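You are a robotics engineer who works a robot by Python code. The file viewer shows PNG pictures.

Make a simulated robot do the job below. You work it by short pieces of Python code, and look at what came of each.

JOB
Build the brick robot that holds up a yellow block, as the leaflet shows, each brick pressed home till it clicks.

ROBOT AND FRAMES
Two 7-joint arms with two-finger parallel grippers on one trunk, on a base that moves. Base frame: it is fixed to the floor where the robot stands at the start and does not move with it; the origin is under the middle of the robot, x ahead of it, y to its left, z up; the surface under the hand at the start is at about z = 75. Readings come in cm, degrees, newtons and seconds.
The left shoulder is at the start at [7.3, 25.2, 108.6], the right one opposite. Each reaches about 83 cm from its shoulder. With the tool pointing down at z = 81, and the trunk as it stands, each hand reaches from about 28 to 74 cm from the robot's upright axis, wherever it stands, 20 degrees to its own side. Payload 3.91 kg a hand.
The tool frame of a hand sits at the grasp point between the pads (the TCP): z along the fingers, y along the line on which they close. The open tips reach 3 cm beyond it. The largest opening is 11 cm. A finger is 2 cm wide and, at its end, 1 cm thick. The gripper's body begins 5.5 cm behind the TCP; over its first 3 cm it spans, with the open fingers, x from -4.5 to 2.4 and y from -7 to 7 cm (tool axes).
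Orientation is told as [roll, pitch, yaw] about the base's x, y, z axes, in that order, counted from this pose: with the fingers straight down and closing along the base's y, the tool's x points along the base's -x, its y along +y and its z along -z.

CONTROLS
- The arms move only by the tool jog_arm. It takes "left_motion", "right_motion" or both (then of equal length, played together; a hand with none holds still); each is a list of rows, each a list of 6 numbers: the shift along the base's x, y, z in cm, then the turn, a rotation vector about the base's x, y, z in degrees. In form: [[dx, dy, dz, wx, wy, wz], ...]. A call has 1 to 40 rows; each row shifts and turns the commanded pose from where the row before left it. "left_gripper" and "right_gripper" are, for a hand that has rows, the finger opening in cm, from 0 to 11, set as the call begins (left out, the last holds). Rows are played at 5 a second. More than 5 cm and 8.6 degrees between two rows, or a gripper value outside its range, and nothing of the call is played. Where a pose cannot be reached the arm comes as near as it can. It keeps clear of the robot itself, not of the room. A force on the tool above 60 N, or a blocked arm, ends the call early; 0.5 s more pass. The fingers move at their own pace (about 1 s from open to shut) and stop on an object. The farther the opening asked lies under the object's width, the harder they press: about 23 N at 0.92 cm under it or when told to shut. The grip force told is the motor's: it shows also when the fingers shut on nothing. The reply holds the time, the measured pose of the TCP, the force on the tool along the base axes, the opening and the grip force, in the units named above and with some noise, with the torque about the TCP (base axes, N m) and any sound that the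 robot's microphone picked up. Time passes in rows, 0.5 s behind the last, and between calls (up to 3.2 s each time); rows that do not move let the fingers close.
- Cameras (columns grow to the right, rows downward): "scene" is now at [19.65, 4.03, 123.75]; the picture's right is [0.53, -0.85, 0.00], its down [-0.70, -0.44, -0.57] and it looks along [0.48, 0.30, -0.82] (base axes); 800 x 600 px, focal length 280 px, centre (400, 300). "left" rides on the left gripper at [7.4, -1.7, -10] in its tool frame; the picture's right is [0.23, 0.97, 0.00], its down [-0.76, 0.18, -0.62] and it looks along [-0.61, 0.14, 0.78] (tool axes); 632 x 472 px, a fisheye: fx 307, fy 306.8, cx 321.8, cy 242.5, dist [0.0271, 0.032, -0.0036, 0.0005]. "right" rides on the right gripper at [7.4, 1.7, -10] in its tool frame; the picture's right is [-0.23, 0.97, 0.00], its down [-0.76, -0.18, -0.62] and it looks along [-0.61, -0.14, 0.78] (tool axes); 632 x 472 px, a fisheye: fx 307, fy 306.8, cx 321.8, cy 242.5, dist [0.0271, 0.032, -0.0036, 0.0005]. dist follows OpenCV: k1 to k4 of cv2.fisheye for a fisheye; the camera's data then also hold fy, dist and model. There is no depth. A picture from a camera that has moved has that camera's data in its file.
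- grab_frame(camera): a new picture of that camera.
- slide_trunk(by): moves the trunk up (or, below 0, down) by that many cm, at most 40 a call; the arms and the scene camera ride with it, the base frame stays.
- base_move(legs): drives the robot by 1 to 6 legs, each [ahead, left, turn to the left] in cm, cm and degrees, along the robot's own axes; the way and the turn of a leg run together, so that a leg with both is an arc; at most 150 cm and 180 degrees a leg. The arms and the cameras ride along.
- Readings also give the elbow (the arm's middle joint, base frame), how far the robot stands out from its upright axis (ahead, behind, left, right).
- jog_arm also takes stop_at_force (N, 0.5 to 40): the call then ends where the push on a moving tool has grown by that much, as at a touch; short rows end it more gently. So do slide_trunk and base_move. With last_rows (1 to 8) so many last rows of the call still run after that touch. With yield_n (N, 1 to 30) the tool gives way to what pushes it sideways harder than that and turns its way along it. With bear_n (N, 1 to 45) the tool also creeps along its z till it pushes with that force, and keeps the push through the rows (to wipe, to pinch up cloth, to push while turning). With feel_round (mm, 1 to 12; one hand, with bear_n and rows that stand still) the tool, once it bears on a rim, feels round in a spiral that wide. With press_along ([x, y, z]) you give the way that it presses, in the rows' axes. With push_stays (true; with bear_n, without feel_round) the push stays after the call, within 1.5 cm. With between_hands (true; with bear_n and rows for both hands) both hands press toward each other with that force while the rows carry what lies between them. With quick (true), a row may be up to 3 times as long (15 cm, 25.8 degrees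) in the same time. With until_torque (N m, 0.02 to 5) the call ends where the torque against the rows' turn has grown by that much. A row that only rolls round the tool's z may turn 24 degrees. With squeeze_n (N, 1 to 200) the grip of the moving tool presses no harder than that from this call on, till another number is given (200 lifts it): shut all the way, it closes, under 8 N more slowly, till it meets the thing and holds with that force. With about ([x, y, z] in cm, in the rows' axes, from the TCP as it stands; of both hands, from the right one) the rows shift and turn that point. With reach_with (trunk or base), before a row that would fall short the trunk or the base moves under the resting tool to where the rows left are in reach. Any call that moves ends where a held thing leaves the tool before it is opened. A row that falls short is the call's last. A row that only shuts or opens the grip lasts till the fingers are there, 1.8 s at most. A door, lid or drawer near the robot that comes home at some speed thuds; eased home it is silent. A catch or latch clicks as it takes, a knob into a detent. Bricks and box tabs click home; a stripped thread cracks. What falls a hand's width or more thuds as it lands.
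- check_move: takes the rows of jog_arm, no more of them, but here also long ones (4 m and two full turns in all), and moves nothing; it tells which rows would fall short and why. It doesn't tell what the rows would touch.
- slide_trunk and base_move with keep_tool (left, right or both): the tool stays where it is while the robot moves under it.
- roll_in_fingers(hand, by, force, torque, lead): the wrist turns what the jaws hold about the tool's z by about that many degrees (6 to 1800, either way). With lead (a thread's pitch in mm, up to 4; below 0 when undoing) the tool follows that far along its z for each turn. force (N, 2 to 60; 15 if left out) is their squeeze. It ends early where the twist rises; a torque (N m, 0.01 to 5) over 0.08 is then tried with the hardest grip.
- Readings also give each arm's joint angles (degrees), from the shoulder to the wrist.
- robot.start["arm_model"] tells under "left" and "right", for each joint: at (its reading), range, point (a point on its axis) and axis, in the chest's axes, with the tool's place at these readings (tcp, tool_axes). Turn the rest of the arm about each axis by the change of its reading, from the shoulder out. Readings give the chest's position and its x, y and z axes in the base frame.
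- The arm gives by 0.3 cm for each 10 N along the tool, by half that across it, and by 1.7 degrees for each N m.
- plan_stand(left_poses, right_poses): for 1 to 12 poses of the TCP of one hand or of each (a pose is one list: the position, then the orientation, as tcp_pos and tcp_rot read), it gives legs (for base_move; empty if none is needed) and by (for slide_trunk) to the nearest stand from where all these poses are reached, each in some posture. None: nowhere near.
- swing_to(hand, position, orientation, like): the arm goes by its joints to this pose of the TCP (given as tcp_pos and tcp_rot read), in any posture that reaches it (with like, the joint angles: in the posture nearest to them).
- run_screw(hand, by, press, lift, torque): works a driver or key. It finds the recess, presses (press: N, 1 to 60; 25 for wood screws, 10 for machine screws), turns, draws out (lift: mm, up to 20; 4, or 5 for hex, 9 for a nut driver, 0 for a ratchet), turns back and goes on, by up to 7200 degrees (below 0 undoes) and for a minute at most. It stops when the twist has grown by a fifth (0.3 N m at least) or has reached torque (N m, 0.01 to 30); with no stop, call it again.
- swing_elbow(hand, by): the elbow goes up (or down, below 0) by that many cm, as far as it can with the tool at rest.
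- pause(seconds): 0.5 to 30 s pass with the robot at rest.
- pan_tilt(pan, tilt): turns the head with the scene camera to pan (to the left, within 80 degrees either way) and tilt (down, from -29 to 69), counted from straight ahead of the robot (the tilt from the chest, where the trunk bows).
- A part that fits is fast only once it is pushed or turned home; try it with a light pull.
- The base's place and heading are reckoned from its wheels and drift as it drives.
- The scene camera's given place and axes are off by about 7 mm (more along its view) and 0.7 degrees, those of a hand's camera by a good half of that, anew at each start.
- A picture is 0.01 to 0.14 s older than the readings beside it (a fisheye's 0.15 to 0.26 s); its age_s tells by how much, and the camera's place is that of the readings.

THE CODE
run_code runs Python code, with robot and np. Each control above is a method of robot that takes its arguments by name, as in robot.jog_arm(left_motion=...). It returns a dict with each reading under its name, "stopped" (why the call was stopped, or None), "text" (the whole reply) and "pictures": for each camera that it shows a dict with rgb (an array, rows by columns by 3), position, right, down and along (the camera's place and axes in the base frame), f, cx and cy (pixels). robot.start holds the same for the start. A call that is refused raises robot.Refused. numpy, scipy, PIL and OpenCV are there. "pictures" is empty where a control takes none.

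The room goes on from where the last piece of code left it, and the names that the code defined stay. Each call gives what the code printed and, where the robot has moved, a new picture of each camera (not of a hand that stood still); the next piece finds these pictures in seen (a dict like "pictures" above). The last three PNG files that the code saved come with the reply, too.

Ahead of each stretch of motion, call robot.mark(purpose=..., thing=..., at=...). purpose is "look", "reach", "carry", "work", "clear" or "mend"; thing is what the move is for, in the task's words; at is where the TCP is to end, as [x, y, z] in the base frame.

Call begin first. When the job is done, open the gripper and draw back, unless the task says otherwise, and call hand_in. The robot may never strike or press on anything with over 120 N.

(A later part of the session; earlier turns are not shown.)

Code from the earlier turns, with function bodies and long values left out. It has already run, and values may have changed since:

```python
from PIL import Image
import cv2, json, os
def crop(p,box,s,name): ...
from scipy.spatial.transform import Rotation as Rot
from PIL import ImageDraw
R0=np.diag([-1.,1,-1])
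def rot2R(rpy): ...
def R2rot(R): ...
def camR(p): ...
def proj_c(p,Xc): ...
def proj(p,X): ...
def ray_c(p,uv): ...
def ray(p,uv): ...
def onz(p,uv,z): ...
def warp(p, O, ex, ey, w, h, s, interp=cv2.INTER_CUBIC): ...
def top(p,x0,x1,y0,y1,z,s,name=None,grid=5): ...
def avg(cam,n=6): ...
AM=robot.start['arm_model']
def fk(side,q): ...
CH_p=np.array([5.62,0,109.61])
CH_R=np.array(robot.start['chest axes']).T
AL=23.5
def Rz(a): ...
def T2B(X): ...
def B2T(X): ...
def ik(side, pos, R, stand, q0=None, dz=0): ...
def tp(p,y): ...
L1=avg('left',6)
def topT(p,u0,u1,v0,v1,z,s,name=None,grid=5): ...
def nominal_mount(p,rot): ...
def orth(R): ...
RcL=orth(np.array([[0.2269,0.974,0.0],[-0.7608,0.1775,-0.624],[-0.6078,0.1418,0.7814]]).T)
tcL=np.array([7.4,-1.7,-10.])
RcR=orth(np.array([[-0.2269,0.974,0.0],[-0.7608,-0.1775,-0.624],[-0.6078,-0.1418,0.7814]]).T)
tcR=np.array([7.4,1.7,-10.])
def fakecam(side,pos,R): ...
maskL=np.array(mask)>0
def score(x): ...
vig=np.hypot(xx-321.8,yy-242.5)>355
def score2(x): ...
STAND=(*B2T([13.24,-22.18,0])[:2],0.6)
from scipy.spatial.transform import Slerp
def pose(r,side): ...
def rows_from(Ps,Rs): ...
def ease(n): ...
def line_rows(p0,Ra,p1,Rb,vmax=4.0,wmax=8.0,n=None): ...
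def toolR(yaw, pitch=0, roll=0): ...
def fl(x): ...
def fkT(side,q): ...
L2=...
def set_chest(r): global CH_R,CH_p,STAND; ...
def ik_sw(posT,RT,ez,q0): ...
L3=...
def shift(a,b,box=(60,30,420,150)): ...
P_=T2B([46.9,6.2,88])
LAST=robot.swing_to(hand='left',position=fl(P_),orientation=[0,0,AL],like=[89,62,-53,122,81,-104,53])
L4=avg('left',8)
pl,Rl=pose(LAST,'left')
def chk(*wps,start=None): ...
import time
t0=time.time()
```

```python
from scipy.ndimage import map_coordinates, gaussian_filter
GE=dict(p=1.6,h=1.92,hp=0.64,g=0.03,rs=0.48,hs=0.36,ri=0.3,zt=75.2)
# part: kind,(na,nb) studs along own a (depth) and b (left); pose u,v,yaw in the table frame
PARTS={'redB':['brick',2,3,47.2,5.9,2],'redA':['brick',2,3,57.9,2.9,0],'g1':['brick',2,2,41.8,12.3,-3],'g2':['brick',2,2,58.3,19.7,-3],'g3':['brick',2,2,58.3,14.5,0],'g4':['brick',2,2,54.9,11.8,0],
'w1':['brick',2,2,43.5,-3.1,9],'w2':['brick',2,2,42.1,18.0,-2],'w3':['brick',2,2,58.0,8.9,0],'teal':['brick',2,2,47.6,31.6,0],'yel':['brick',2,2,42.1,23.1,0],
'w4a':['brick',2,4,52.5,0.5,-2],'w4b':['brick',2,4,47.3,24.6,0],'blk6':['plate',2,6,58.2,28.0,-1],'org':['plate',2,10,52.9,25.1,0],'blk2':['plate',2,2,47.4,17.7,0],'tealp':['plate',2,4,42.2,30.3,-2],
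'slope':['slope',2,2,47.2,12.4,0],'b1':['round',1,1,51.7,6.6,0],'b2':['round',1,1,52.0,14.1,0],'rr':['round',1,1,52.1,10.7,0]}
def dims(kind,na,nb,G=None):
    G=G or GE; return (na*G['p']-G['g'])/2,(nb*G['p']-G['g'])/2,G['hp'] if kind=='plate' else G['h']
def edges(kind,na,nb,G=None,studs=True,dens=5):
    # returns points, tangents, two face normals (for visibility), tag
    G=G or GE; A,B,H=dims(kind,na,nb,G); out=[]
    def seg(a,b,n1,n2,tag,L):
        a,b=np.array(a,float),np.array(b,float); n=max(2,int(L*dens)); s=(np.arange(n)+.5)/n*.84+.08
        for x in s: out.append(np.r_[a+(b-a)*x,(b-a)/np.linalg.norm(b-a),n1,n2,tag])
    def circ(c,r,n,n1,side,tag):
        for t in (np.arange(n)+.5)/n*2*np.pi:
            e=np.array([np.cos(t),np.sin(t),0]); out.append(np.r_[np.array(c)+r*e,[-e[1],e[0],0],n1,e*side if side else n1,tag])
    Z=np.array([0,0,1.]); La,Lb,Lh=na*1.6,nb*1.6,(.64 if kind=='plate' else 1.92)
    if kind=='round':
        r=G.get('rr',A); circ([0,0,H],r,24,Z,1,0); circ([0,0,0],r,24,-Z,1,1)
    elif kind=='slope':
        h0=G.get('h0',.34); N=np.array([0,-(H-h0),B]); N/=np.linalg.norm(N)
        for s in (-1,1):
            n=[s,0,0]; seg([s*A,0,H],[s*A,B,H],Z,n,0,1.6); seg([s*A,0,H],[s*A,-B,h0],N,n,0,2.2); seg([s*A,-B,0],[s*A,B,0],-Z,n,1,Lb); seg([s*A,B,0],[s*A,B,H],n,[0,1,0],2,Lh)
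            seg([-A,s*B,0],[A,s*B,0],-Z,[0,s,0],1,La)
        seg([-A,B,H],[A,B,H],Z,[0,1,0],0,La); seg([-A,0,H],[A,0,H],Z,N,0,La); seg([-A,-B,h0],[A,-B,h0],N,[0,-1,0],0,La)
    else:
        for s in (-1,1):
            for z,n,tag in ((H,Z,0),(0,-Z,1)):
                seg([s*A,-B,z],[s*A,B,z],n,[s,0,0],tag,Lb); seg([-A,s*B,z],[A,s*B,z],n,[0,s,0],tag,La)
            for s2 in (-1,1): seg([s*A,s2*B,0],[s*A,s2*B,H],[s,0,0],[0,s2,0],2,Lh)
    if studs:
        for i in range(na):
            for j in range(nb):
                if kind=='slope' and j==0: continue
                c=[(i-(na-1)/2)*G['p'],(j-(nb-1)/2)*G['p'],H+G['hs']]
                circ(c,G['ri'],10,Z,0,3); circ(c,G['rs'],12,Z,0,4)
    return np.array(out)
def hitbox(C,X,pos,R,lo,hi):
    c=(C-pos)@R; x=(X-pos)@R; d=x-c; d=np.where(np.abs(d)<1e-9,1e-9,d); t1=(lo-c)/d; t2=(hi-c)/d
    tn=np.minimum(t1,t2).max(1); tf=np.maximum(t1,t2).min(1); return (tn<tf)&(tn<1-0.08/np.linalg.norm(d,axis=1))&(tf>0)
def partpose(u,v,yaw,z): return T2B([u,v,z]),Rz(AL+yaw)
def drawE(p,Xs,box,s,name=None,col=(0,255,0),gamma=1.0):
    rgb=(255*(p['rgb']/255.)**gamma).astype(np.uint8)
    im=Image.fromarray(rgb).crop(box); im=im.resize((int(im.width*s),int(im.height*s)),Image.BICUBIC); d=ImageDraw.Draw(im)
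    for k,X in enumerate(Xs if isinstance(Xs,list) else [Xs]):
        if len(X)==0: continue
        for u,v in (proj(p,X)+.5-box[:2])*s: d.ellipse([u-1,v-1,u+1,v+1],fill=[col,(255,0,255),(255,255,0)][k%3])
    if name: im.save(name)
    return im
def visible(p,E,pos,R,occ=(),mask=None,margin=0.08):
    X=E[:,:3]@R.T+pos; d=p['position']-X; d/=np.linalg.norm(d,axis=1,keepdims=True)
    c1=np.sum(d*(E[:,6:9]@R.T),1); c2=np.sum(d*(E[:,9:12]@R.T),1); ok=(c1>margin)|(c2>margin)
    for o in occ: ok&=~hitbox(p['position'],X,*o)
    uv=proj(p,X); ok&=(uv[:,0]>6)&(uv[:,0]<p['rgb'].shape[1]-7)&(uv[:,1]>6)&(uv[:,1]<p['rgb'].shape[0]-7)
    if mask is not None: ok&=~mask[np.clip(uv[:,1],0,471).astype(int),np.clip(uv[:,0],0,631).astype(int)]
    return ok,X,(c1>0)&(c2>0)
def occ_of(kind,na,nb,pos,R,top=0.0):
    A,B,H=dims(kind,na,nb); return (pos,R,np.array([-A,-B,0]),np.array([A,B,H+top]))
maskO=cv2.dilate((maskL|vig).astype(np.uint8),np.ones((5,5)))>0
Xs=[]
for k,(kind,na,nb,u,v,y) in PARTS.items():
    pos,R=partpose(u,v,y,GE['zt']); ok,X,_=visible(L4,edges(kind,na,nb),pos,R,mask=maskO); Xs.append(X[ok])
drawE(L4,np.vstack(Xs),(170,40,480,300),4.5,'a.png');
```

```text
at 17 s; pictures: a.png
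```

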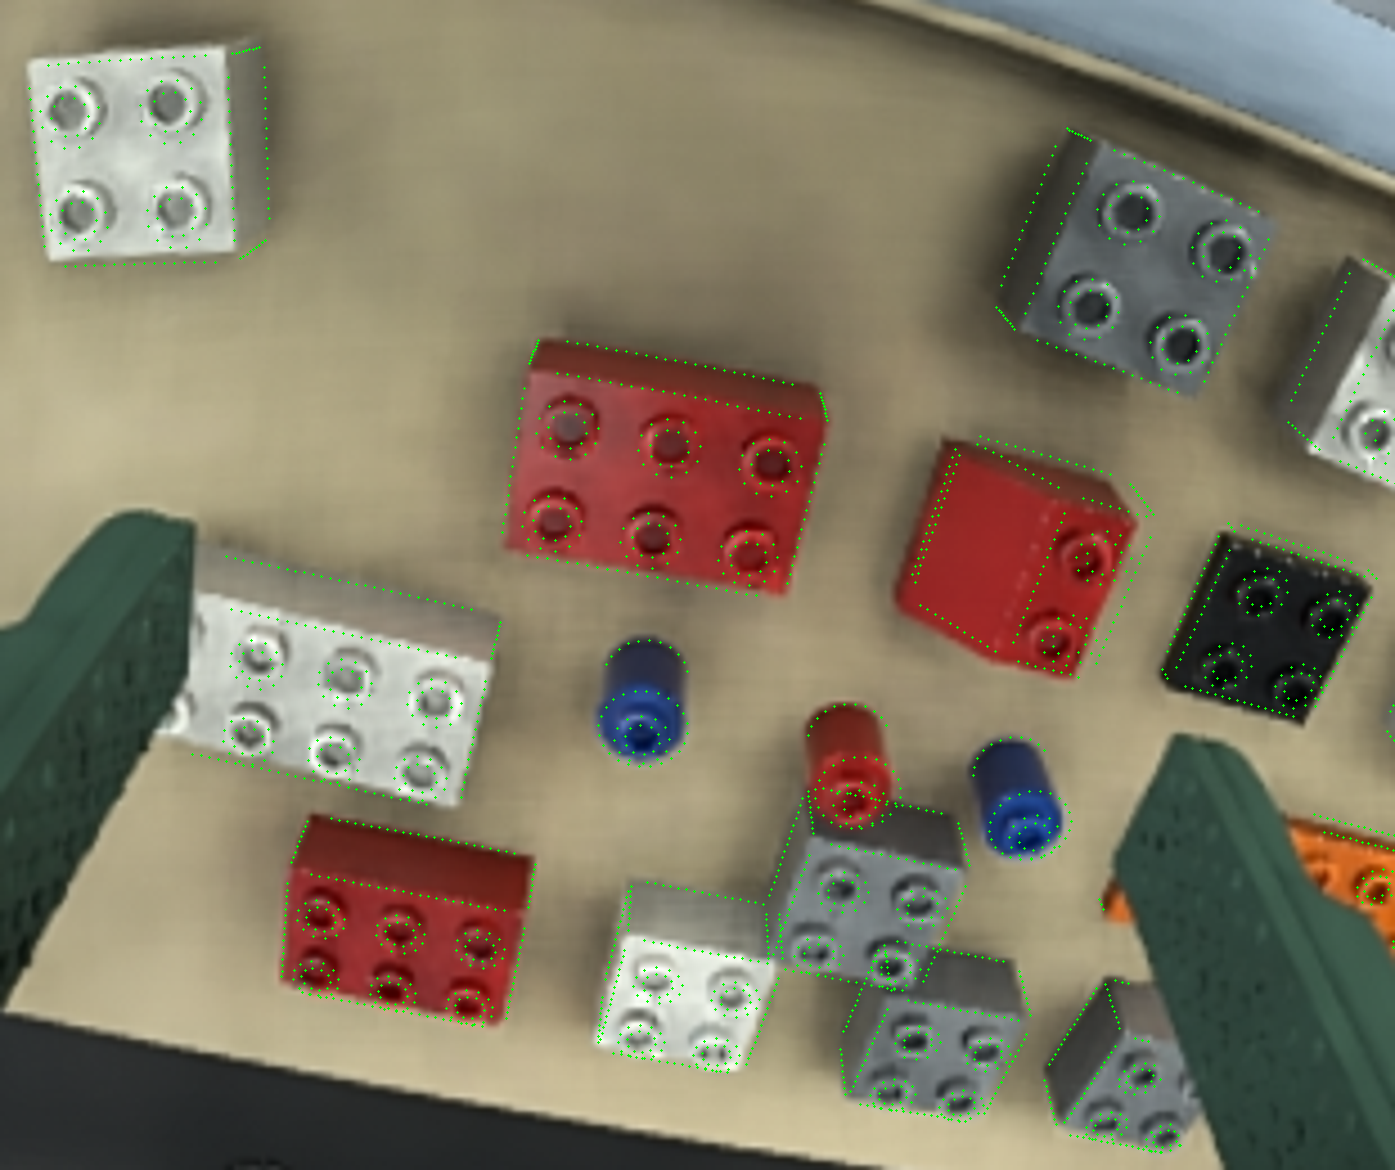

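```python
def prep(p):
    if '_f' not in p: p['_f']=[gaussian_filter(p['rgb'][...,c].astype(np.float32),0.6) for c in range(3)]
    return p['_f']
def measure(p,X,T,w):
    F=prep(p); uv=proj(p,X); t=proj(p,X+0.02*T)-uv; t/=np.linalg.norm(t,axis=1,keepdims=True)+1e-9; n=np.stack([-t[:,1],t[:,0]],1)
    s=np.arange(-w-.75,w+.76,.25); prof=0
    for k in (-.8,0,.8):
        q=uv[:,None]+s[None,:,None]*n[:,None]+k*t[:,None]
        prof=prof+np.stack([map_coordinates(f,[q[...,1],q[...,0]],order=1,mode='nearest') for f in F],-1)/3
    gr=np.linalg.norm(prof[:,4:]-prof[:,:-4],axis=-1); s=s[2:-2]
    pk=(gr[:,1:-1]>=gr[:,:-2])&(gr[:,1:-1]>gr[:,2:]); sc=np.where(pk,np.sqrt(gr[:,1:-1])*np.exp(-.5*(s[1:-1]/(w*.9))**2),0); i=sc.argmax(1)+1; r=np.arange(len(X)); g0=gr[r,i]
    # centroid of the peak
    idx=np.clip(i[:,None]+np.arange(-3,4),0,len(s)-1); gg=np.clip(gr[r[:,None],idx]-.6*g0[:,None],0,None); d=(gg*s[idx]).sum(1)/(gg.sum(1)+1e-9)
    wt=np.clip((g0-4)/16,0,1)*(sc.max(1)>0)
    return uv+d[:,None]*n,n,wt
MOUNT={'left':np.zeros(6),'right':np.zeros(6)}   # shift (tool axes, cm), turn (tool axes, deg)
NOM={'left':(RcL,tcL),'right':(RcR,tcR)}
def toolpose(p,side='left'):
    Rc,tc=NOM[side]; R=orth(camR(p))@Rc.T; return p['position']-R@tc,R
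def cam(p,side='left',m=None,dv=None):
    m=MOUNT[side] if m is None else m; pos,R=toolpose(p,side); Rc,tc=NOM[side]
    if dv is not None: pos=pos+dv[:3]; R=Rot.from_rotvec(dv[3:],degrees=True).as_matrix()@R
    M=R@Rot.from_rotvec(m[3:],degrees=True).as_matrix()@Rc; prep(p); q=dict(p); q.update(position=pos+R@(tc+m[:3]),right=M[:,0],down=M[:,1],along=M[:,2],tp=pos,tR=R); return q
def gn(fun,x,iters=3,eps=1e-3,c=0.7):
    # fun -> (robust residuals, prior residuals)
    for it in range(iters):
        a,b=fun(x); r=np.r_[a,b]; J=np.empty((len(r),len(x)))
        for k in range(len(x)):
            y=x.copy(); y[k]+=eps; J[:,k]=(np.concatenate(fun(y))-r)/eps
        for inner in range(4):
            rr=r if inner==0 else r+J@dx
            w=np.r_[1/(1+(rr[:len(a)]/c)**2),np.ones(len(b))]; H=J.T@(J*w[:,None]); dx=-np.linalg.solve(H+1e-9*np.eye(len(x)),J.T@(w*r))
        x=x+dx
    return x,np.sqrt(np.diag(np.linalg.inv(H+1e-9*np.eye(len(x)))))
GK=['p','h','hp','g','rs','hs','ri']
_EC={}
def edgesL(kind,na,nb,dens=3):
    key=(kind,na,nb,dens,tuple(GE[k] for k in GK))
    if key not in _EC:
        E=edges(kind,na,nb,dens=dens); D=[]
        for k in GK:
            G=dict(GE); G[k]+=.01; D.append((edges(kind,na,nb,G,dens=dens)[:,:3]-E[:,:3])/.01)
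        _EC[key]=(E,np.array(D))
    return _EC[key]
def bundle(views,parts,ws=(4,3,2,1.5),sig_m=(.3,.4),sig_v=(.06,.08),sig_g=(.02,.1,.05,.05,.05,.08,.05)):
    names=list(parts); nv=len(views); x=np.r_[MOUNT['left'],np.zeros(7),GE['zt'],np.zeros(6*nv),np.ravel([parts[k][3:6] for k in names])]; o=14+6*nv; x0=x.copy()
    for w in ws:
        obs=[]
        for vi,(p,mask,only) in enumerate(views):
            q=cam(p,m=x[:6],dv=x[14+6*vi:20+6*vi]); pp={k:partpose(*x[o+3*i:o+3*i+3],x[13] if k!='base' else x[13]-GE.get('tray',.2)) for i,k in enumerate(names) if only is None or k in only}
            oc={k:occ_of(*parts[k][:3],*pp[k],top=.1) for k in pp}
            for i,k in enumerate(names):
                if k not in pp: continue
                E,D=edgesL(*parts[k][:3]); E=E.copy(); E0=E[:,:3].copy(); E[:,:3]+=np.tensordot(x[6:13],D,1)
                ok,X,inner=visible(q,E,*pp[k],[oc[j] for j in pp if j!=k],mask)
                if w>2.5: ok&=E[:,12]<3
                if ok.sum()<5: continue
                m,n,wt=measure(q,X[ok],E[ok,3:6]@pp[k][1].T,w if w<2.5 else w+ (2 if vi==0 else 0)); wt*=np.where(E[ok,12]>=3,.5,1)
                obs.append((vi,i,k,E0[ok],D[:,ok],m,n,wt))
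        def fun(x):
            qs_=[cam(v[0],m=x[:6],dv=x[14+6*vi:20+6*vi]) for vi,v in enumerate(views)]; res=[]
            pp=[partpose(*x[o+3*i:o+3*i+3],x[13] if k!='base' else x[13]-GE.get('tray',.2)) for i,k in enumerate(names)]
            for vi,i,k,E0,D,m,n,wt in obs:
                X=(E0+np.tensordot(x[6:13],D,1))@pp[i][1].T+pp[i][0]; res.append(wt*np.sum((proj(qs_[vi],X)-m)*n,1))
            pr=np.r_[x[:3]/sig_m[0],x[3:6]/sig_m[1],x[6:13]/np.array(sig_g),(x[13]-75.2)/.5,x[14:o]/np.tile([sig_v[0]]*3+[sig_v[1]]*3,nv),(x[o:]-x0[o:])/np.tile([1,1,5],len(names))]
            return np.concatenate(res),pr*1.5
        x,sd=gn(fun,x,2); print(w,'rms',np.sqrt(np.mean(np.minimum(fun(x)[0]**2,1))).round(3),len(fun(x)[0]))
    print('mount',x[:6],sd[:6]*1.5); print({k:round(GE[k]+x[6+i],3) for i,k in enumerate(GK)},'zt',x[13]); print(x[14:o].reshape(-1,6))
    return x,{k:parts[k][:3]+list(x[o+3*i:o+3*i+3]) for i,k in enumerate(names)}
t0=time.time()
xb,PB=bundle([(L1,maskO,None),(L3,maskO,None),(L4,maskO,None)],PARTS,ws=(5,4,3,2,1.5)); print(time.time()-t0)
for k,v in PB.items(): print(k,np.round(v[3:],2))
```

```text
5 rms 0.522 3897
4 rms 0.453 3905
3 rms 0.428 3913
2 rms 0.354 10365
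1.5 rms 0.312 10358
mount [ 0.076  0.038  0.031  0.133 -0.469 -0.215] [0.186 0.183 0.259 0.098 0.13  0.24 ]
{'p': np.float64(1.601), 'h': np.float64(1.85), 'hp': np.float64(0.582), 'g': np.float64(0.062), 'rs': np.float64(0.391), 'hs': np.float64(0.325), 'ri': np.float64(0.303)} zt 75.2375848947406
[[ 0.078  0.163  0.021  0.172 -0.005 -0.331]
 [-0.087 -0.181  0.013 -0.124  0.006  0.183]
 [ 0.005  0.018 -0.035 -0.045 -0.018  0.157]]
6.82783842086792
redB [47.26  5.94  3.45]
redA [58.03  2.96 -0.05]
g1 [41.85 12.31 -3.56]
g2 [58.25 19.78 -4.59]
g3 [58.31 14.52  1.65]
g4 [54.9  11.76 -0.75]
w1 [43.54 -3.13 10.63]
w2 [42.21 17.66 -3.06]
w3 [58.05  8.91  0.5 ]
teal [47.58 31.56 -0.98]
yel [42.07 23.04 -0.03]
w4a [52.54  0.58 -3.33]
w4b [47.24 24.47 -0.46]
blk6 [58.28 28.2  -0.78]
org [52.97 25.2   0.92]
blk2 [47.59 17.68  0.77]
tealp [42.19 30.24 -2.96]
slope [47.41 12.12  1.17]
b1 [51.74  6.61 -0.  ]
b2 [52.09 14.03 -0.  ]
rr [52.17 10.62 -0.  ]
at 17 s; pictures: none, as the robot has not moved
```

```python
PARTS=PB; MOUNT['left']=xb[:6].copy(); GE['zt']=75.22
def toolcam(p,side='left',m=None):
    m=MOUNT[side] if m is None else m; Rc,tc=NOM[side]; M=Rot.from_rotvec(m[3:],degrees=True).as_matrix()@Rc; prep(p); q=dict(p); q.update(position=tc+m[:3],right=M[:,0],down=M[:,1],along=M[:,2]); return q
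q=toolcam(L2)
F=np.array([[x,s*y,z] for s in (-1,1) for x in (-1,0,1) for y in (5.5,) for z in np.arange(3,-3,-.5)]+[[1,s*6.5,3] for s in (-1,1)])
med=dict(q); med['rgb']=L4['rgb']
a=drawE(med,F,(140,135,240,255),7,gamma=.6); b=drawE(med,F,(400,185,500,305),7,gamma=.6)
im=Image.new('RGB',(1400,840)); im.paste(a,(0,0)); im.paste(b,(700,0)); im.save('a.png')
print(proj(q,[[1,-5.5,3],[-1,-5.5,3],[1,5.5,3],[-1,5.5,3]]))
```

```text
[[211.457 157.762]
 [209.965 193.598]
 [429.703 203.931]
 [414.61  233.948]]
at 17 s; pictures: a.png
```

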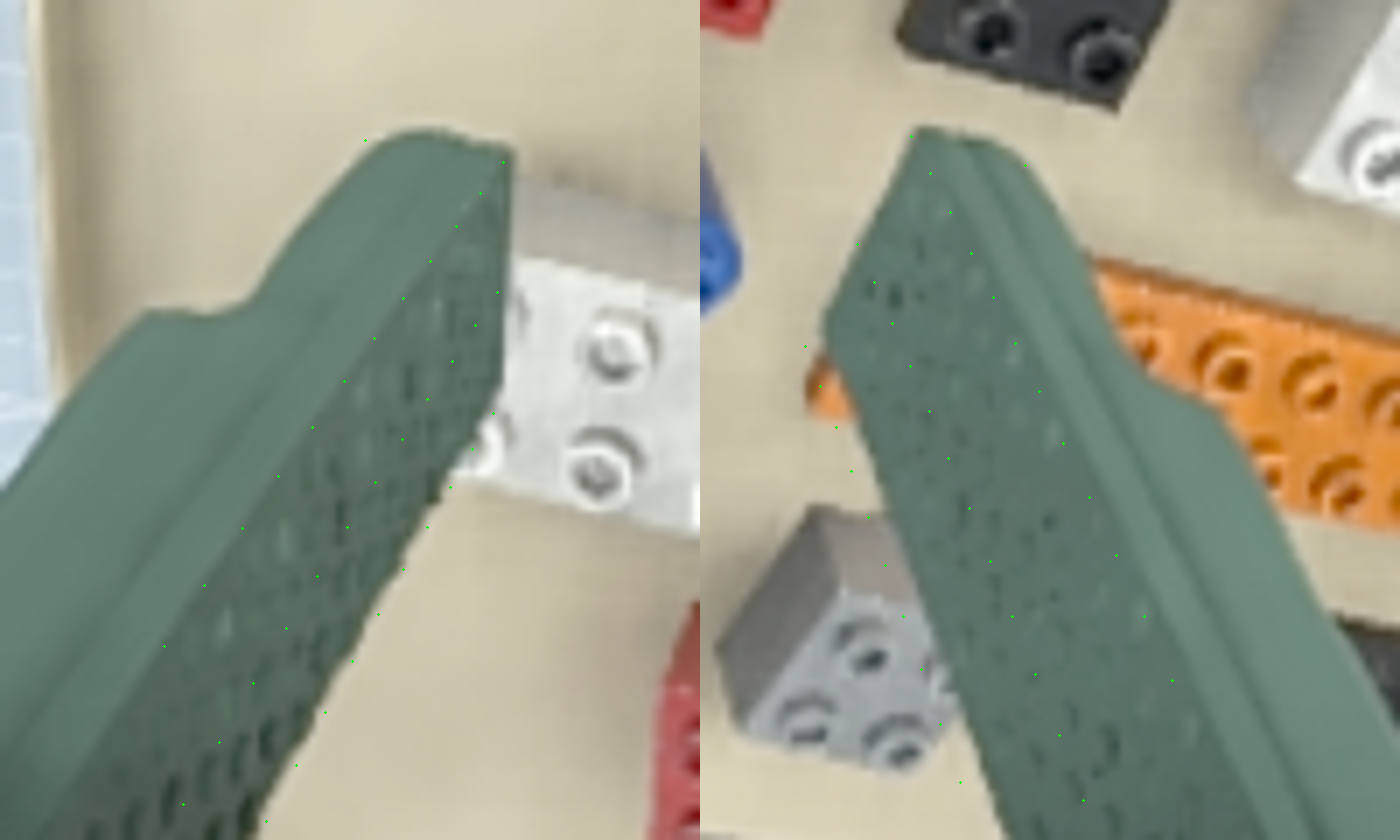

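```python
def finger_edges(gap,w,ztip=3.0):
    out=[]
    for s in (-1,1):
        y=s*gap/2
        for z in np.arange(ztip-.3,-1.5,-.25): out.append([-w,y,z,0,0,1,0])
        for z in np.arange(ztip-.3,-1.5,-.25): out.append([w,y,z,0,0,1,1])
        for x in np.linspace(-.8,.8,14)*w: out.append([x,y,ztip,1,0,0,2])
        for dy in np.linspace(.08,.3,4): out.append([w,y+s*dy,ztip,0,1,0,3])
    return np.array(out)
x=np.r_[MOUNT['left'][:3],0.97]
for w in (3,2,1.5):
    ob=[]
    for p in (L1,L3,L4):
        q=toolcam(p,m=np.r_[x[:3],MOUNT['left'][3:]]); E=finger_edges(10.99,x[3]); ob.append((p,)+measure(q,E[:,:3],E[:,3:6],w))
    def fun(x):
        E=finger_edges(10.99,x[3]); return np.concatenate([wt*np.sum((proj(toolcam(p,m=np.r_[x[:3],MOUNT['left'][3:]]),E[:,:3])-m)*n,1) for p,m,n,wt in ob]),x[:3]/.3
    x,sd=gn(fun,x,3); print(x,sd,np.std(fun(x)[0]))
FING=x.copy()
q=toolcam(L4,m=np.r_[x[:3],MOUNT['left'][3:]]); E=finger_edges(10.99,x[3])
a=drawE(q,E[:,:3],(140,135,240,255),7,gamma=.6); b=drawE(q,E[:,:3],(400,185,500,305),7,gamma=.6)
im=Image.new('RGB',(1400,840)); im.paste(a,(0,0)); im.paste(b,(700,0)); im.save('a.png')
for px in [(430,130),(375,148),(250,298),(210,315),(150,312),(60,410),(0,490)]:
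    d=ray(q,np.array([140+px[0]/7-.5,135+px[1]/7-.5])); print([ (q['position']+d*(xx-q['position'][0])/d[0]).round(2) for xx in (.97,.7)])
```

```text
[-0.068 -0.006 -0.018  0.962] [0.007 0.004 0.014 0.007] 0.6091907287348717
[-0.07  -0.007 -0.021  0.965] [0.006 0.004 0.013 0.006] 0.20640734499969307
[-0.07  -0.007 -0.021  0.965] [0.006 0.004 0.013 0.006] 0.17768589209862928
[array([ 0.97, -6.11,  3.03]), array([ 0.7 , -6.29,  3.58])]
[array([ 0.97, -6.36,  2.63]), array([ 0.7 , -6.55,  3.16])]
[array([ 0.97, -6.34,  0.47]), array([ 0.7 , -6.53,  0.92])]
[array([ 0.97, -6.48,  0.22]), array([ 0.7 , -6.68,  0.65])]
[array([ 0.97, -6.83,  0.14]), array([ 0.7 , -7.05,  0.57])]
[array([ 0.97, -6.86, -0.97]), array([ 0.7 , -7.08, -0.59])]
[array([ 0.97, -6.82, -1.75]), array([ 0.7 , -7.04, -1.4 ])]
at 17 s; pictures: a.png
```

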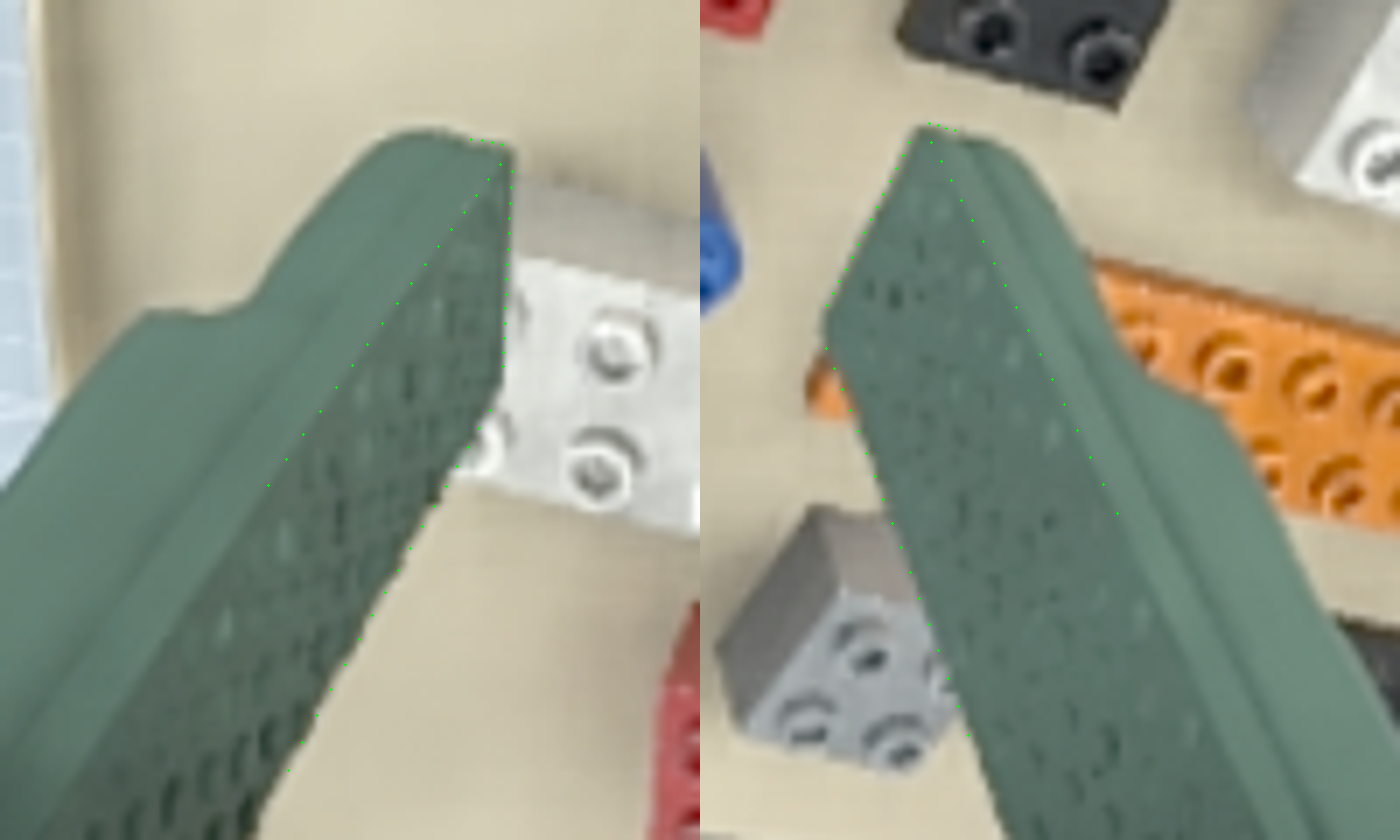

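```python
MOUNT['left'][:3]=FING[:3]
def jac(side,q):
    p,R,pp=fk(side,q); m=AM[side]; Racc=np.eye(3); J=np.zeros((6,7))
    for i in range(7):
        a=np.array(m['axis'][i]); a/=np.linalg.norm(a); w=Racc@a; J[:3,i]=np.cross(w,p-pp[i]); J[3:,i]=w*30
        Racc=Racc@Rot.from_rotvec(a*np.radians(q[i]-m['at'][i])).as_matrix()
    return p,R,J
def simpath(side,q,wps,lam=1.0,kmid=0.0,n=25,Wt=None):
    q=np.array(q,float); lo,hi=np.array(AM[side]['range']).T; Rb=Rz(STAND[2]); p0,R0_,_=fk(side,q); out=[]; Wt=np.ones(7) if Wt is None else np.array(Wt)
    for P_,R_ in wps:
        pc=CH_R.T@(Rb.T@(np.array(P_)-[STAND[0],STAND[1],0])-CH_p); Rc=CH_R.T@Rb.T@Rz(-AL)@R_; sl=Slerp([0,1],Rot.from_matrix([R0_,Rc]))
        for s in np.linspace(0,1,n+1)[1:]:
            for it in range(2):
                p,R,J=jac(side,q); e=np.r_[p0+(pc-p0)*s-p,30*Rot.from_matrix(sl(s).as_matrix()@R.T).as_rotvec()]
                Ji=(Wt[:,None]*J.T)@np.linalg.inv(J@(Wt[:,None]*J.T)+lam**2*np.eye(6)); dq=Ji@e+kmid*(np.eye(7)-Ji@J)@np.radians((lo+hi)/2-q)
                q=np.clip(q+np.degrees(dq),lo,hi)
        p0,R0_=pc,Rc; out.append(q.copy())
    return out
for km in (0,.005,.02):
    print(km,simpath('left',[-19.2,147,49.9,115,54.3,-48.6,77.2],[([45,19,92],toolR(0))],kmid=km)[0].round(0),simpath('right',AM['right']['at'],[([50.5,-52,95.5],toolR(37,50))],kmid=km)[0].round(0))
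qs=LAST['left_joint angles']
for km in (0,.005):
  for via in ([32,25,82],[35,25,82],[35.4,14.8,84]):
    print(km,via,[q.round(0)[:3].tolist() for q in simpath('left',qs,[(via,toolR(0)),([55,10,84],toolR(0))],kmid=km)])
q=np.array(qs,float); q[1]=90; print('lateral point',fkT('left',q)[2][3],'forearm',np.linalg.norm(fkT('left',q)[2][3]-fkT('left',q)[2][5]))
def fit_part(p,kind,na,nb,x0,z,occ=(),mask=None,ws=(4,2.5,1.5),free_z=False,dens=5,tags=None,side='left',sz=.15):
    # p: calibrated camera. x=(u,v,yaw,z)
    E=edgesL(kind,na,nb,dens)[0]; x=np.r_[x0,z].astype(float); xi=x.copy()
    for w in ws:
        pos,R=partpose(*x); ok,X,inner=visible(p,E,pos,R,occ,mask)
        if w>2.6: ok&=E[:,12]<3
        if tags is not None: ok&=np.isin(E[:,12],tags)
        m,n,wt=measure(p,X[ok],E[ok,3:6]@R.T,w); wt*=np.where(E[ok,12]>=3,.5,1); Eo=E[ok,:3]
        def fun(x):
            pos,R=partpose(*x); return wt*np.sum((proj(p,Eo@R.T+pos)-m)*n,1),(x-xi)/np.array([1,1,3 if kind!='round' else .01,sz if free_z else 1e-3])
        x,sd=gn(fun,x,2,eps=1e-4)
    r=fun(x)[0]; pos,R=partpose(*x); return x,np.sqrt(np.sum(np.minimum(r**2,1))/np.sum(wt**2)),Eo@R.T+pos
GE.update(g=.05,rs=.45,hs=.33,ri=.3)
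def tray_occ(skip): return [occ_of(*v[:3],*partpose(*v[3:6],GE['zt']),top=.1) for k,v in PARTS.items() if k!=skip]
for k in ('redB','slope','redA'):
    for fz in (False,True): print(k,fit_part(cam(L4),*PARTS[k][:3],PARTS[k][3:6],GE['zt'],tray_occ(k),maskO,free_z=fz,sz=1)[:2])
```

```text
0 [  6. 104.  26. 115. 101. -84.  30.] [ 104.   84.  -67.  137. -105.   46. -158.]
0.005 [ 11. 107.  19. 115. 103. -81.  29.] [ 100.   84.  -64.  137. -105.   47. -158.]
0.02 [ 15. 112.  11. 115. 107. -75.  28.] [  91.   83.  -55.  137. -105.   48. -158.]
0 [32, 25, 82] [[-5.0, 58.0, 46.0], [-22.0, 133.0, 33.0]]
0 [35, 25, 82] [[-2.0, 64.0, 40.0], [-23.0, 133.0, 33.0]]
0 [35.4, 14.8, 84] [[6.0, 78.0, 25.0], [-24.0, 132.0, 35.0]]
0.005 [32, 25, 82] [[-3.0, 57.0, 45.0], [78.0, 47.0, -32.0]]
0.005 [35, 25, 82] [[1.0, 62.0, 38.0], [78.0, 47.0, -32.0]]
0.005 [35.4, 14.8, 84] [[12.0, 74.0, 21.0], [79.0, 48.0, -35.0]]
lateral point [ 13.492  33.056 105.796] forearm 30.8695800088148
redB (array([47.418,  5.897,  3.21 , 75.22 ]), np.float64(0.32172655771409553))
redB (array([47.439,  5.901,  3.216, 75.157]), np.float64(0.34129730018267773))
slope (array([47.578, 12.088,  1.418, 75.22 ]), np.float64(0.46355014635156944))
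slope (array([47.544, 12.051,  1.53 , 75.318]), np.float64(0.4421025695627305))
redA (array([58.189,  2.87 , -0.481, 75.22 ]), np.float64(0.44244599592584366))
redA (array([58.336,  2.857, -0.516, 75.05 ]), np.float64(0.4199363289794075))
at 17 s; pictures: none, as the robot has not moved
```

```python
CMD=[T2B([46.9,6.2,88]),toolR(0)]
def brief(r,side='left'):
    p,R=pose(r,side); e=B2T(p-CMD[0]) if side=='left' else np.zeros(3); er=B2T(Rot.from_matrix(R@CMD[1].T).as_rotvec(degrees=True)) if side=='left' else e
    s='t %.1f T%s yaw %.1f err %s %s F%s Tq%s gap %.2f grip %.1f q%s chest %.1f'%(r['time'],B2T(p).round(2),R2rot(R)[2]-AL,e.round(2),er.round(2),B2T(r[side+'_ft_force']).round(1),B2T(r[side+'_torque']).round(2),r[side+'_finger_gap'],r[side+'_grip_force'],np.round(r[side+'_joint angles']).astype(int),r['chest position'][2])
    known=set(robot.start.keys())|{"left joints allow a turn about the tool's z of","right joints allow a turn about the tool's z of"}
    ex={k:v for k,v in r.items() if k not in known}
    print(s,('STOPPED: '+str(r['stopped'])) if r['stopped'] else '',ex or '')
def jog(rows,grip=None,**kw):
    global LAST
    if grip is not None: kw['left_gripper']=float(grip)
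    LAST=robot.jog_arm(left_motion=rows,**kw)
    for r in rows:
        CMD[0]=CMD[0]+np.array(r[:3]); CMD[1]=Rot.from_rotvec(r[3:],degrees=True).as_matrix()@CMD[1]
    brief(LAST); return LAST
robot.mark(purpose='reach',thing='red 2x3 brick (first foot)',at=fl(T2B([47.42,5.9,78.8])))
jog(line_rows(*CMD,T2B([47.42,5.9,78.8]),toolR(3.2),vmax=2.0),grip=6.0)
L5=avg('left',6); print(toolpose(L5)[0]-LAST['left_tcp_pos'],R2rot(toolpose(L5)[1]),LAST['left_tcp_rot'])
def finger_mask(gap,side='left',m=None):
    q=toolcam(L4,side,m); im=Image.new('L',(632,472),0); d=ImageDraw.Draw(im)
    for s in (-1,1):
        for (z0,z1,th) in ((0.5,3.0,1.0),(-2,.9,1.6),(-5.5,-2,1.9)):
            P3=np.array([[x,s*(gap/2+y),z] for x in (-.97,.97) for y in (0,th) for z in np.linspace(z0,z1,4)]); h=cv2.convexHull(proj(q,P3).astype(np.float32))[:,0]; d.polygon([tuple(v) for v in h.tolist()],fill=255)
    d.polygon([(93,238),(174,264),(300,290),(440,308),(522,312),(548,372),(585,472),(10,472),(15,415),(76,320),(62,293)],fill=255)
    return cv2.dilate(((np.array(im)>0)|vig).astype(np.uint8),np.ones((5,5)))>0
x,rms,X=fit_part(cam(L5),*PARTS['redB'][:3],[47.42,5.9,3.2],GE['zt'],tray_occ('redB'),finger_mask(6.0),free_z=True,sz=1); print(x,rms)
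drawE(cam(L5),X,(200,90,440,270),5,'a.png');
```

```text
t 18.8 T[47.37  5.86 78.82] yaw 3.1 err [-0.05 -0.04  0.02] [-0.09 -0.11 -0.1 ] F[0.6 0.5 0. ] Tq[0.02 0.01 0.  ] gap 6.02 grip 0.1 q[-27 130  32 118  94 -52  59] chest 108.1  
[0.028 0.052 0.071] [-0.027 -0.014 26.619] [-0.1, -0.1, 26.6]
[47.638  5.959  3.089 74.739] 0.35473442138847555
at 19 s; pictures: scene, left, a.png
```

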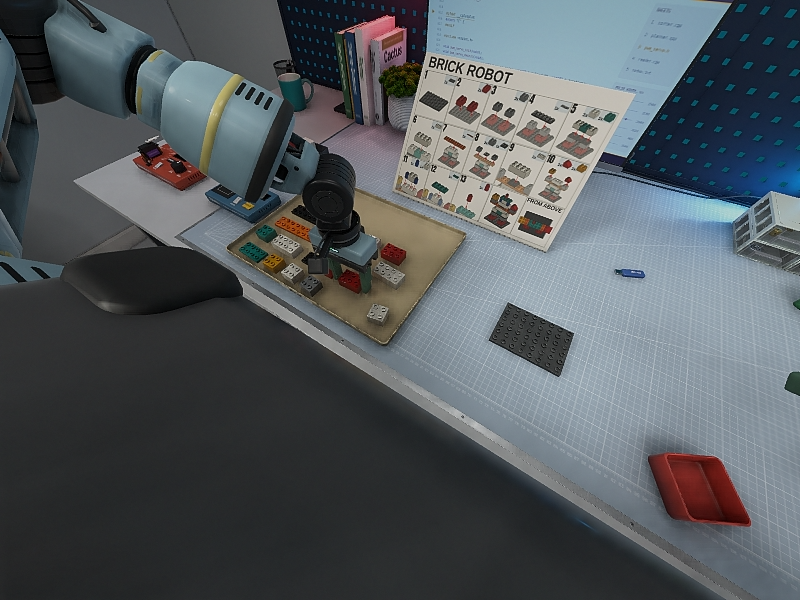

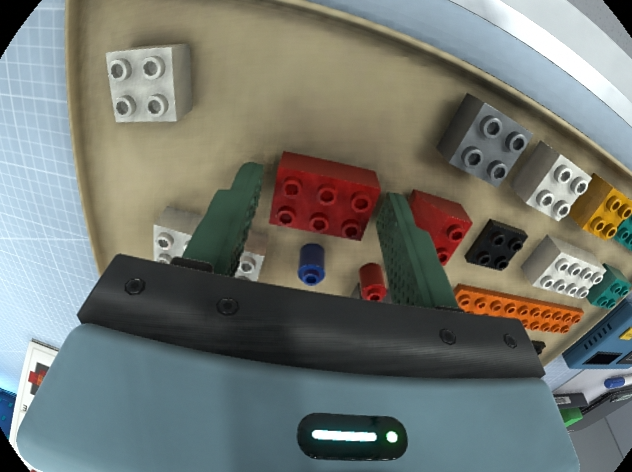

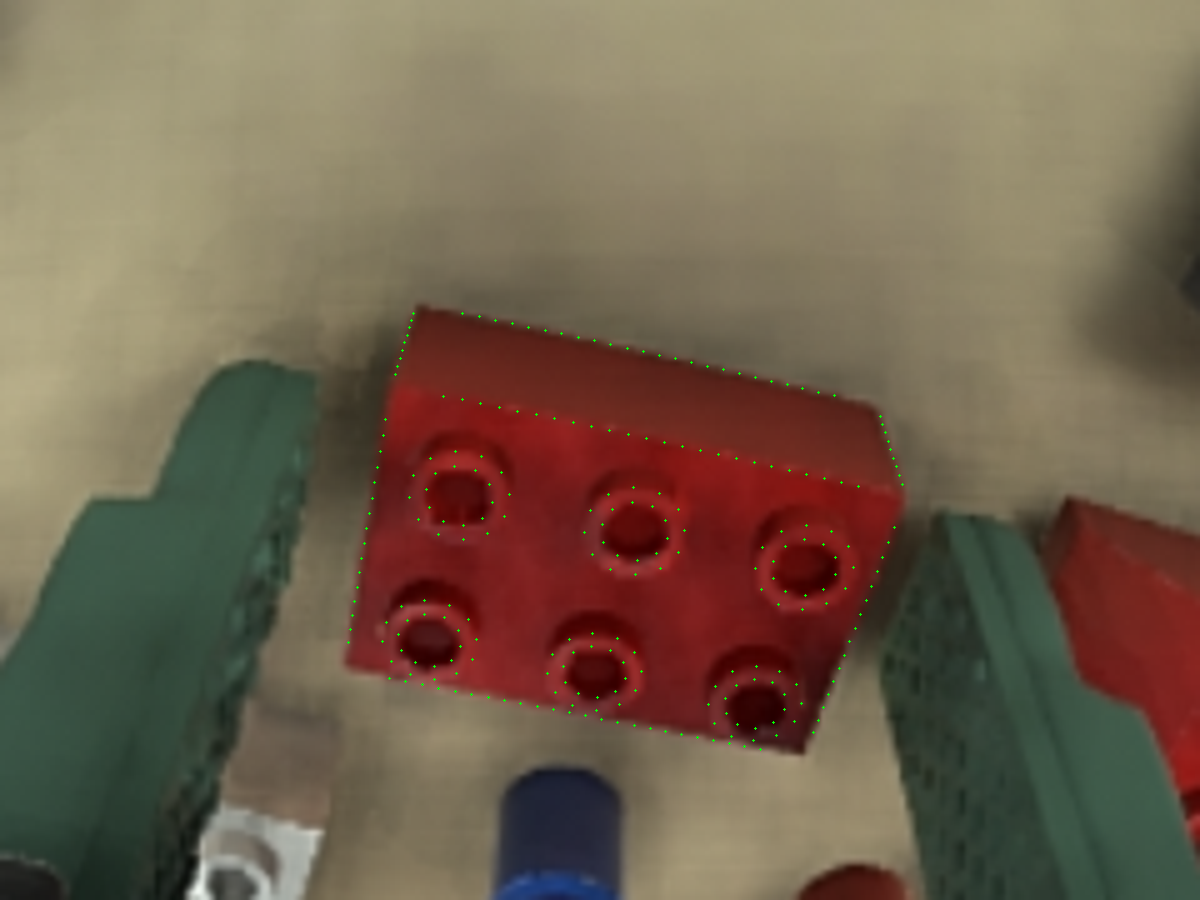

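```python
L5b=avg('left',6); print(L5['position'],L5b['position'],L5['age_s'],L5b['age_s'],shift(L5,L5b,(100,30,520,260)),shift(seen['left'],L5b,(100,30,520,260)))
for k in ('redB','w1','g1','w2','blk2','w4b'):
    x,rms,X=fit_part(cam(L5b),*PARTS[k][:3],PARTS[k][3:6],GE['zt'],tray_occ(k),finger_mask(6.0),free_z=True,sz=1,ws=(6,4,2.5,1.5)); print(k,x,rms,np.round(PARTS[k][3:6],2))
xb2,PB2=bundle([(L3,maskO,None),(L4,maskO,None),(L5b,finger_mask(6.0),['redB','w1','g1','w2','blk2','w4b','yel','slope','b1','org'])],PARTS,ws=(5,4,3,2,1.5),sig_v=(.2,.1))
```

```text
[35.28 19.48 88.89] [35.28 19.48 88.89] 0.228 0.228 [-0.002  0.003] [ 0.001 -0.001]
redB [47.639  5.96   3.093 74.737] 0.34887818143590676 [47.26  5.94  3.45]
w1 [43.85  -3.127 10.316 74.726] 0.431907399530503 [43.54 -3.13 10.63]
g1 [41.695 12.356 -4.629 74.834] 0.5327562771079712 [41.85 12.31 -3.56]
w2 [42.085 17.602 -3.78  74.912] 0.6041966967374495 [42.21 17.66 -3.06]
blk2 [48.038 17.826  0.58  74.732] 0.423671390629035 [47.59 17.68  0.77]
w4b [47.64  24.494 -0.775 74.849] 0.44162314205717285 [47.24 24.47 -0.46]
5 rms 0.565 3206
4 rms 0.426 3199
3 rms 0.395 3216
2 rms 0.347 8499
1.5 rms 0.314 8498
mount [ 0.13   0.012 -0.072  0.266 -0.245 -0.105] [0.202 0.198 0.262 0.098 0.13  0.335]
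{'p': np.float64(1.609), 'h': np.float64(1.875), 'hp': np.float64(0.596), 'g': np.float64(0.057), 'rs': np.float64(0.389), 'hs': np.float64(0.326), 'ri': np.float64(0.311)} zt 75.00271686362044
[[-0.015 -0.021 -0.063 -0.006 -0.002  0.014]
 [ 0.072  0.073 -0.143  0.037  0.002 -0.014]
 [-0.108 -0.077  0.237 -0.038 -0.024  0.006]]
at 19 s; pictures: none, as the robot has not moved
```

```python
jog([[0]*6],grip=0.0)
L6=avg('left',6); print(L6['position'],L6['age_s'],shift(L5b,L6,(90,30,210,140)),shift(L5b,L6,(440,80,600,200)))
for k in ('redB','w1','g1','w2','blk2','w4b'):
    x,rms,X=fit_part(cam(L6),*PARTS[k][:3],PARTS[k][3:6],GE['zt'],tray_occ(k),finger_mask(4.7),free_z=True,sz=1,ws=(6,4,2.5,1.5)); print(k,x,rms,np.round(PARTS[k][3:6],2))
```

```text
t 19.8 T[47.39  5.85 78.82] yaw 3.1 err [-0.03 -0.05  0.02] [-0.09 -0.11 -0.1 ] F[-0.6  0.8  0.2] Tq[-0.01 -0.01  0.02] gap 4.67 grip 22.7 q[-27 130  32 118  94 -52  59] chest 108.1  {'left_mean force': [-0.19, 0.0, 0.02], 'right_mean force': [-0.06, 0.0, -0.24]}
[35.3  19.48 88.88] 0.213 [-5.22   1.516] [5.102 3.011]
redB [47.666  5.93   3.125 75.126] 0.4104476955971368 [47.26  5.94  3.45]
w1 [43.848 -3.143 10.418 75.147] 0.434528054240382 [43.54 -3.13 10.63]
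g1 [41.723 12.304 -5.239 75.309] 0.5616942140450779 [41.85 12.31 -3.56]
w2 [42.093 17.567 -3.726 75.348] 0.6106417498165936 [42.21 17.66 -3.06]
blk2 [47.344 16.934  0.409 76.078] 0.6039008495155129 [47.59 17.68  0.77]
w4b [47.648 24.473 -0.805 75.265] 0.4317081867483369 [47.24 24.47 -0.46]
at 20 s; pictures: scene, left
```

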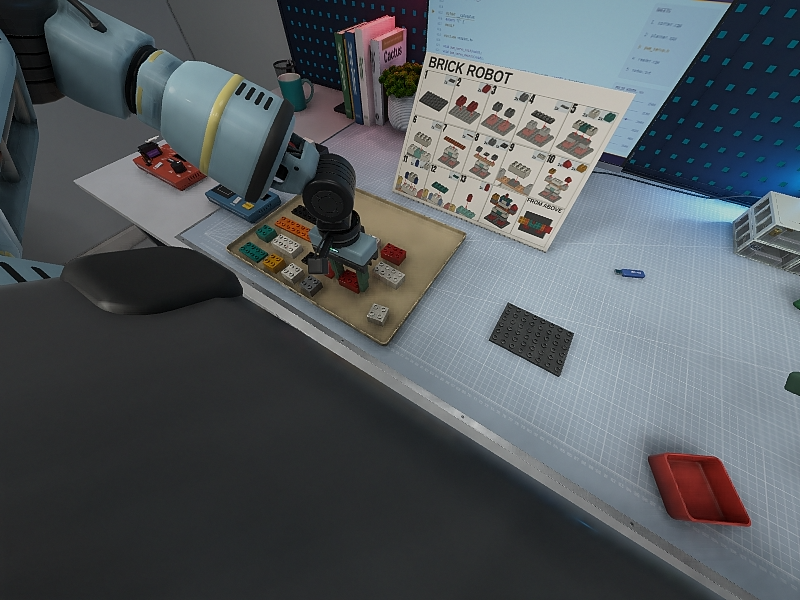

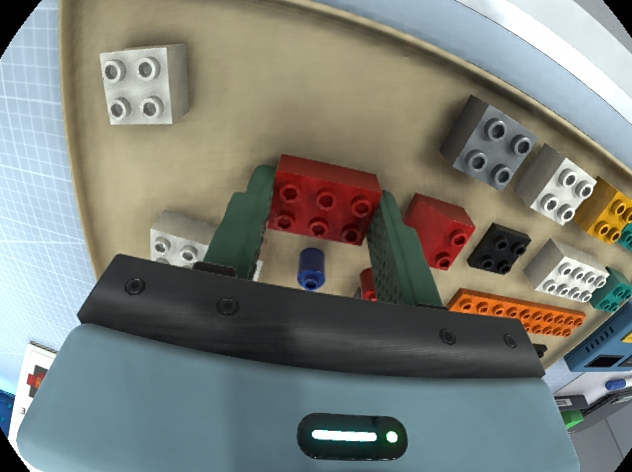

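```python
def round_path(W,rad):
    W=[np.array(w,float) for w in W]; W=[W[0]]+[w for i,w in enumerate(W[1:]) if np.linalg.norm(w-W[i])>1e-3]; P=[W[0]]
    for i in range(1,len(W)-1):
        a,b,c=W[i-1],W[i],W[i+1]; ra,rb=(rad[i-1] if isinstance(rad,list) else (rad,rad)); la,lb=np.linalg.norm(a-b),np.linalg.norm(c-b)
        ra=min(ra,la*(.9 if i==1 else .5)); rb=min(rb,lb*(1 if i==len(W)-2 else .5)); s,e=b+(a-b)/la*ra,b+(c-b)/lb*rb
        for t in np.linspace(0,1,25): P.append((1-t)**2*s+2*t*(1-t)*b+t*t*e)
    P.append(W[-1]); P=np.array(P); d=np.r_[0,np.cumsum(np.linalg.norm(np.diff(P,axis=0),axis=1))]; return P,d
def path_rows(W,Ra,Rb,rad=5,vmax=4.5,acc=0.9,v0=0.5,v1=0.25,turn=(3,2),rest=1,wmax=8.0):
    P,d=round_path(W,rad); L=d[-1]; ang=np.degrees(Rot.from_matrix(Rb@Ra.T).magnitude()); a,b=(turn if L>sum(turn)+2 else (0,0))
    s=np.linspace(0,L,2001); x=np.clip((s-a)/(L-a-b),0,1); f=.45*x+.55*(x*x*(3-2*x)); df=np.gradient(f,s)*ang
    v=np.minimum.reduce([np.full_like(s,vmax),np.sqrt(v0**2+2*acc*s),np.sqrt(v1**2+2*acc*.7*(L-s)),wmax/np.maximum(df,1e-6)])
    t=np.r_[0,np.cumsum(np.diff(s)/((v[1:]+v[:-1])/2))]; n=max(2,int(np.ceil(t[-1]))); si=np.interp(np.linspace(0,t[-1],n+1),t,s)
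    sl=Slerp([0,1],Rot.from_matrix([Ra,Rb])); Ps=[np.array([np.interp(q,d,P[:,k]) for k in range(3)]) for q in si]
    return rows_from(Ps,[sl(float(np.clip(np.interp(q,s,f),0,1))).as_matrix() for q in si])+[[0.]*6]*rest
def fit_held(p,kind,na,nb,x0,gap,ws=(6,4,2.5,1.5),m=None,tilt=.3,sz=.3):
    # pose of the held part in the tool frame: x,y,z of its underside's middle, and rotation (rotvec deg) on top of x0[1]
    q=toolcam(p,m=m); mask=finger_mask(gap); E=edgesL(kind,na,nb,6)[0]; x=np.r_[x0[0],0,0,0].astype(float); xi=x.copy(); Rp=x0[1]
    ps=lambda x:(x[:3],Rot.from_rotvec(x[3:],degrees=True).as_matrix()@Rp)
    for w in ws:
        pos,R=ps(x); ok,X,_=visible(q,E,pos,R,(),mask)
        if w>2.6 and kind!='round': ok&=E[:,12]<3
        mm,n,wt=measure(q,X[ok],E[ok,3:6]@R.T,w); wt*=np.where(E[ok,12]>=3,.7,1); Eo=E[ok,:3]
        def fun(x):
            pos,R=ps(x); return wt*np.sum((proj(q,Eo@R.T+pos)-mm)*n,1),(x-xi)/np.array([1,.3,sz,tilt,tilt,1.0 if kind!='round' else .01])
        x,sd=gn(fun,x,2,eps=1e-4)
    pos,R=ps(x); r=fun(x)[0]; print('held',x.round(2),'rms %.2f'%np.sqrt(np.sum(np.minimum(r**2,1))/np.sum(wt**2))); return (pos,R),Eo@R.T+pos
Hh,X=fit_held(L6,'brick',2,3,([-.25,0,3.7],R0),4.7); HELD0=Hh
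via=T2B([36,14.5,84.5])
rw=path_rows([CMD[0],CMD[0]+[0,0,5.7],via],CMD[1],toolR(-20),rad=[(2.8,6)],rest=2); print(len(rw),robot.check_move(left_motion=rw)['text'])
robot.mark(purpose='carry',thing='red 2x3 brick (first foot)',at=fl(T2B([54,-26,79.4])))
jog(rw); L7=avg('left',6); print(LAST['left_elbow'])
```

```text
held [-0.21  0.03  3.75 -0.01  0.24  0.01] rms 0.43
12 every row is in reach
t 22.3 T[36.07 14.47 84.46] yaw -20.2 err [ 0.07 -0.03 -0.04] [ 0.41 -0.04 -0.2 ] F[-1.2 -0.6  0. ] Tq[0.03 0.02 0.01] gap 4.67 grip 22.7 q[  7  81  19 136  80 -92  22] chest 108.8  {'left_mean force': [-0.21, 0.12, -0.08], 'right_mean force': [0.26, -0.01, -0.04]}
[-3.09, 34.79, 102.77]
at 22 s; pictures: scene, left
```

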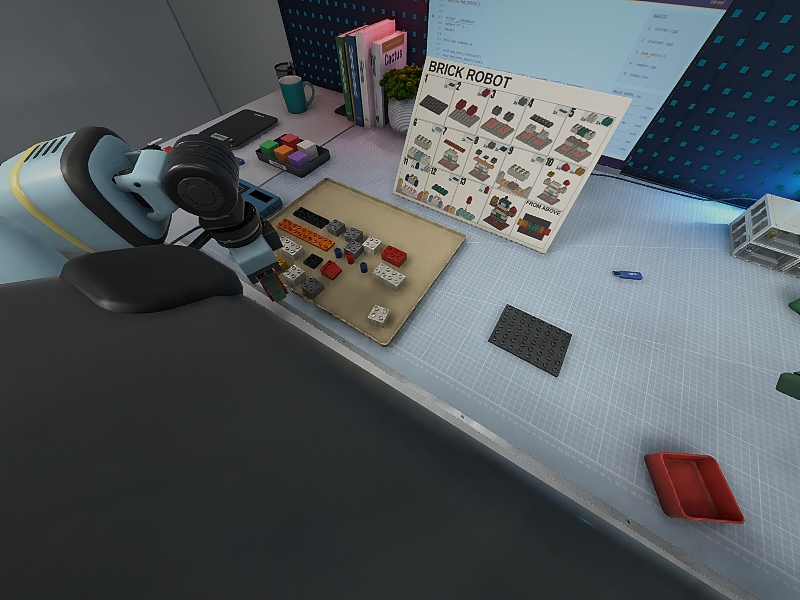

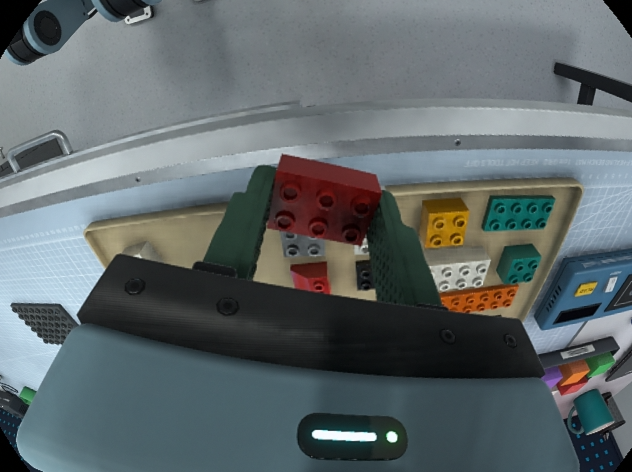

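```python
hov=(T2B([54.0,-25.8,82.5]),toolR(-90))
rw=path_rows([CMD[0],T2B([50,2,85]),hov[0]+[0,0,2.5],hov[0]],CMD[1],hov[1],rad=[(10,10),(6,2)],rest=2); t=robot.check_move(left_motion=rw)['text']; print(len(rw),t)
if not t.startswith('every'):
    LAST=robot.swing_elbow(hand='left',by=-7); brief(LAST); print(LAST['left_elbow'])
    print(robot.check_move(left_motion=rw)['text'])
```

```text
19 every row is in reach
at 22 s; pictures: scene
```

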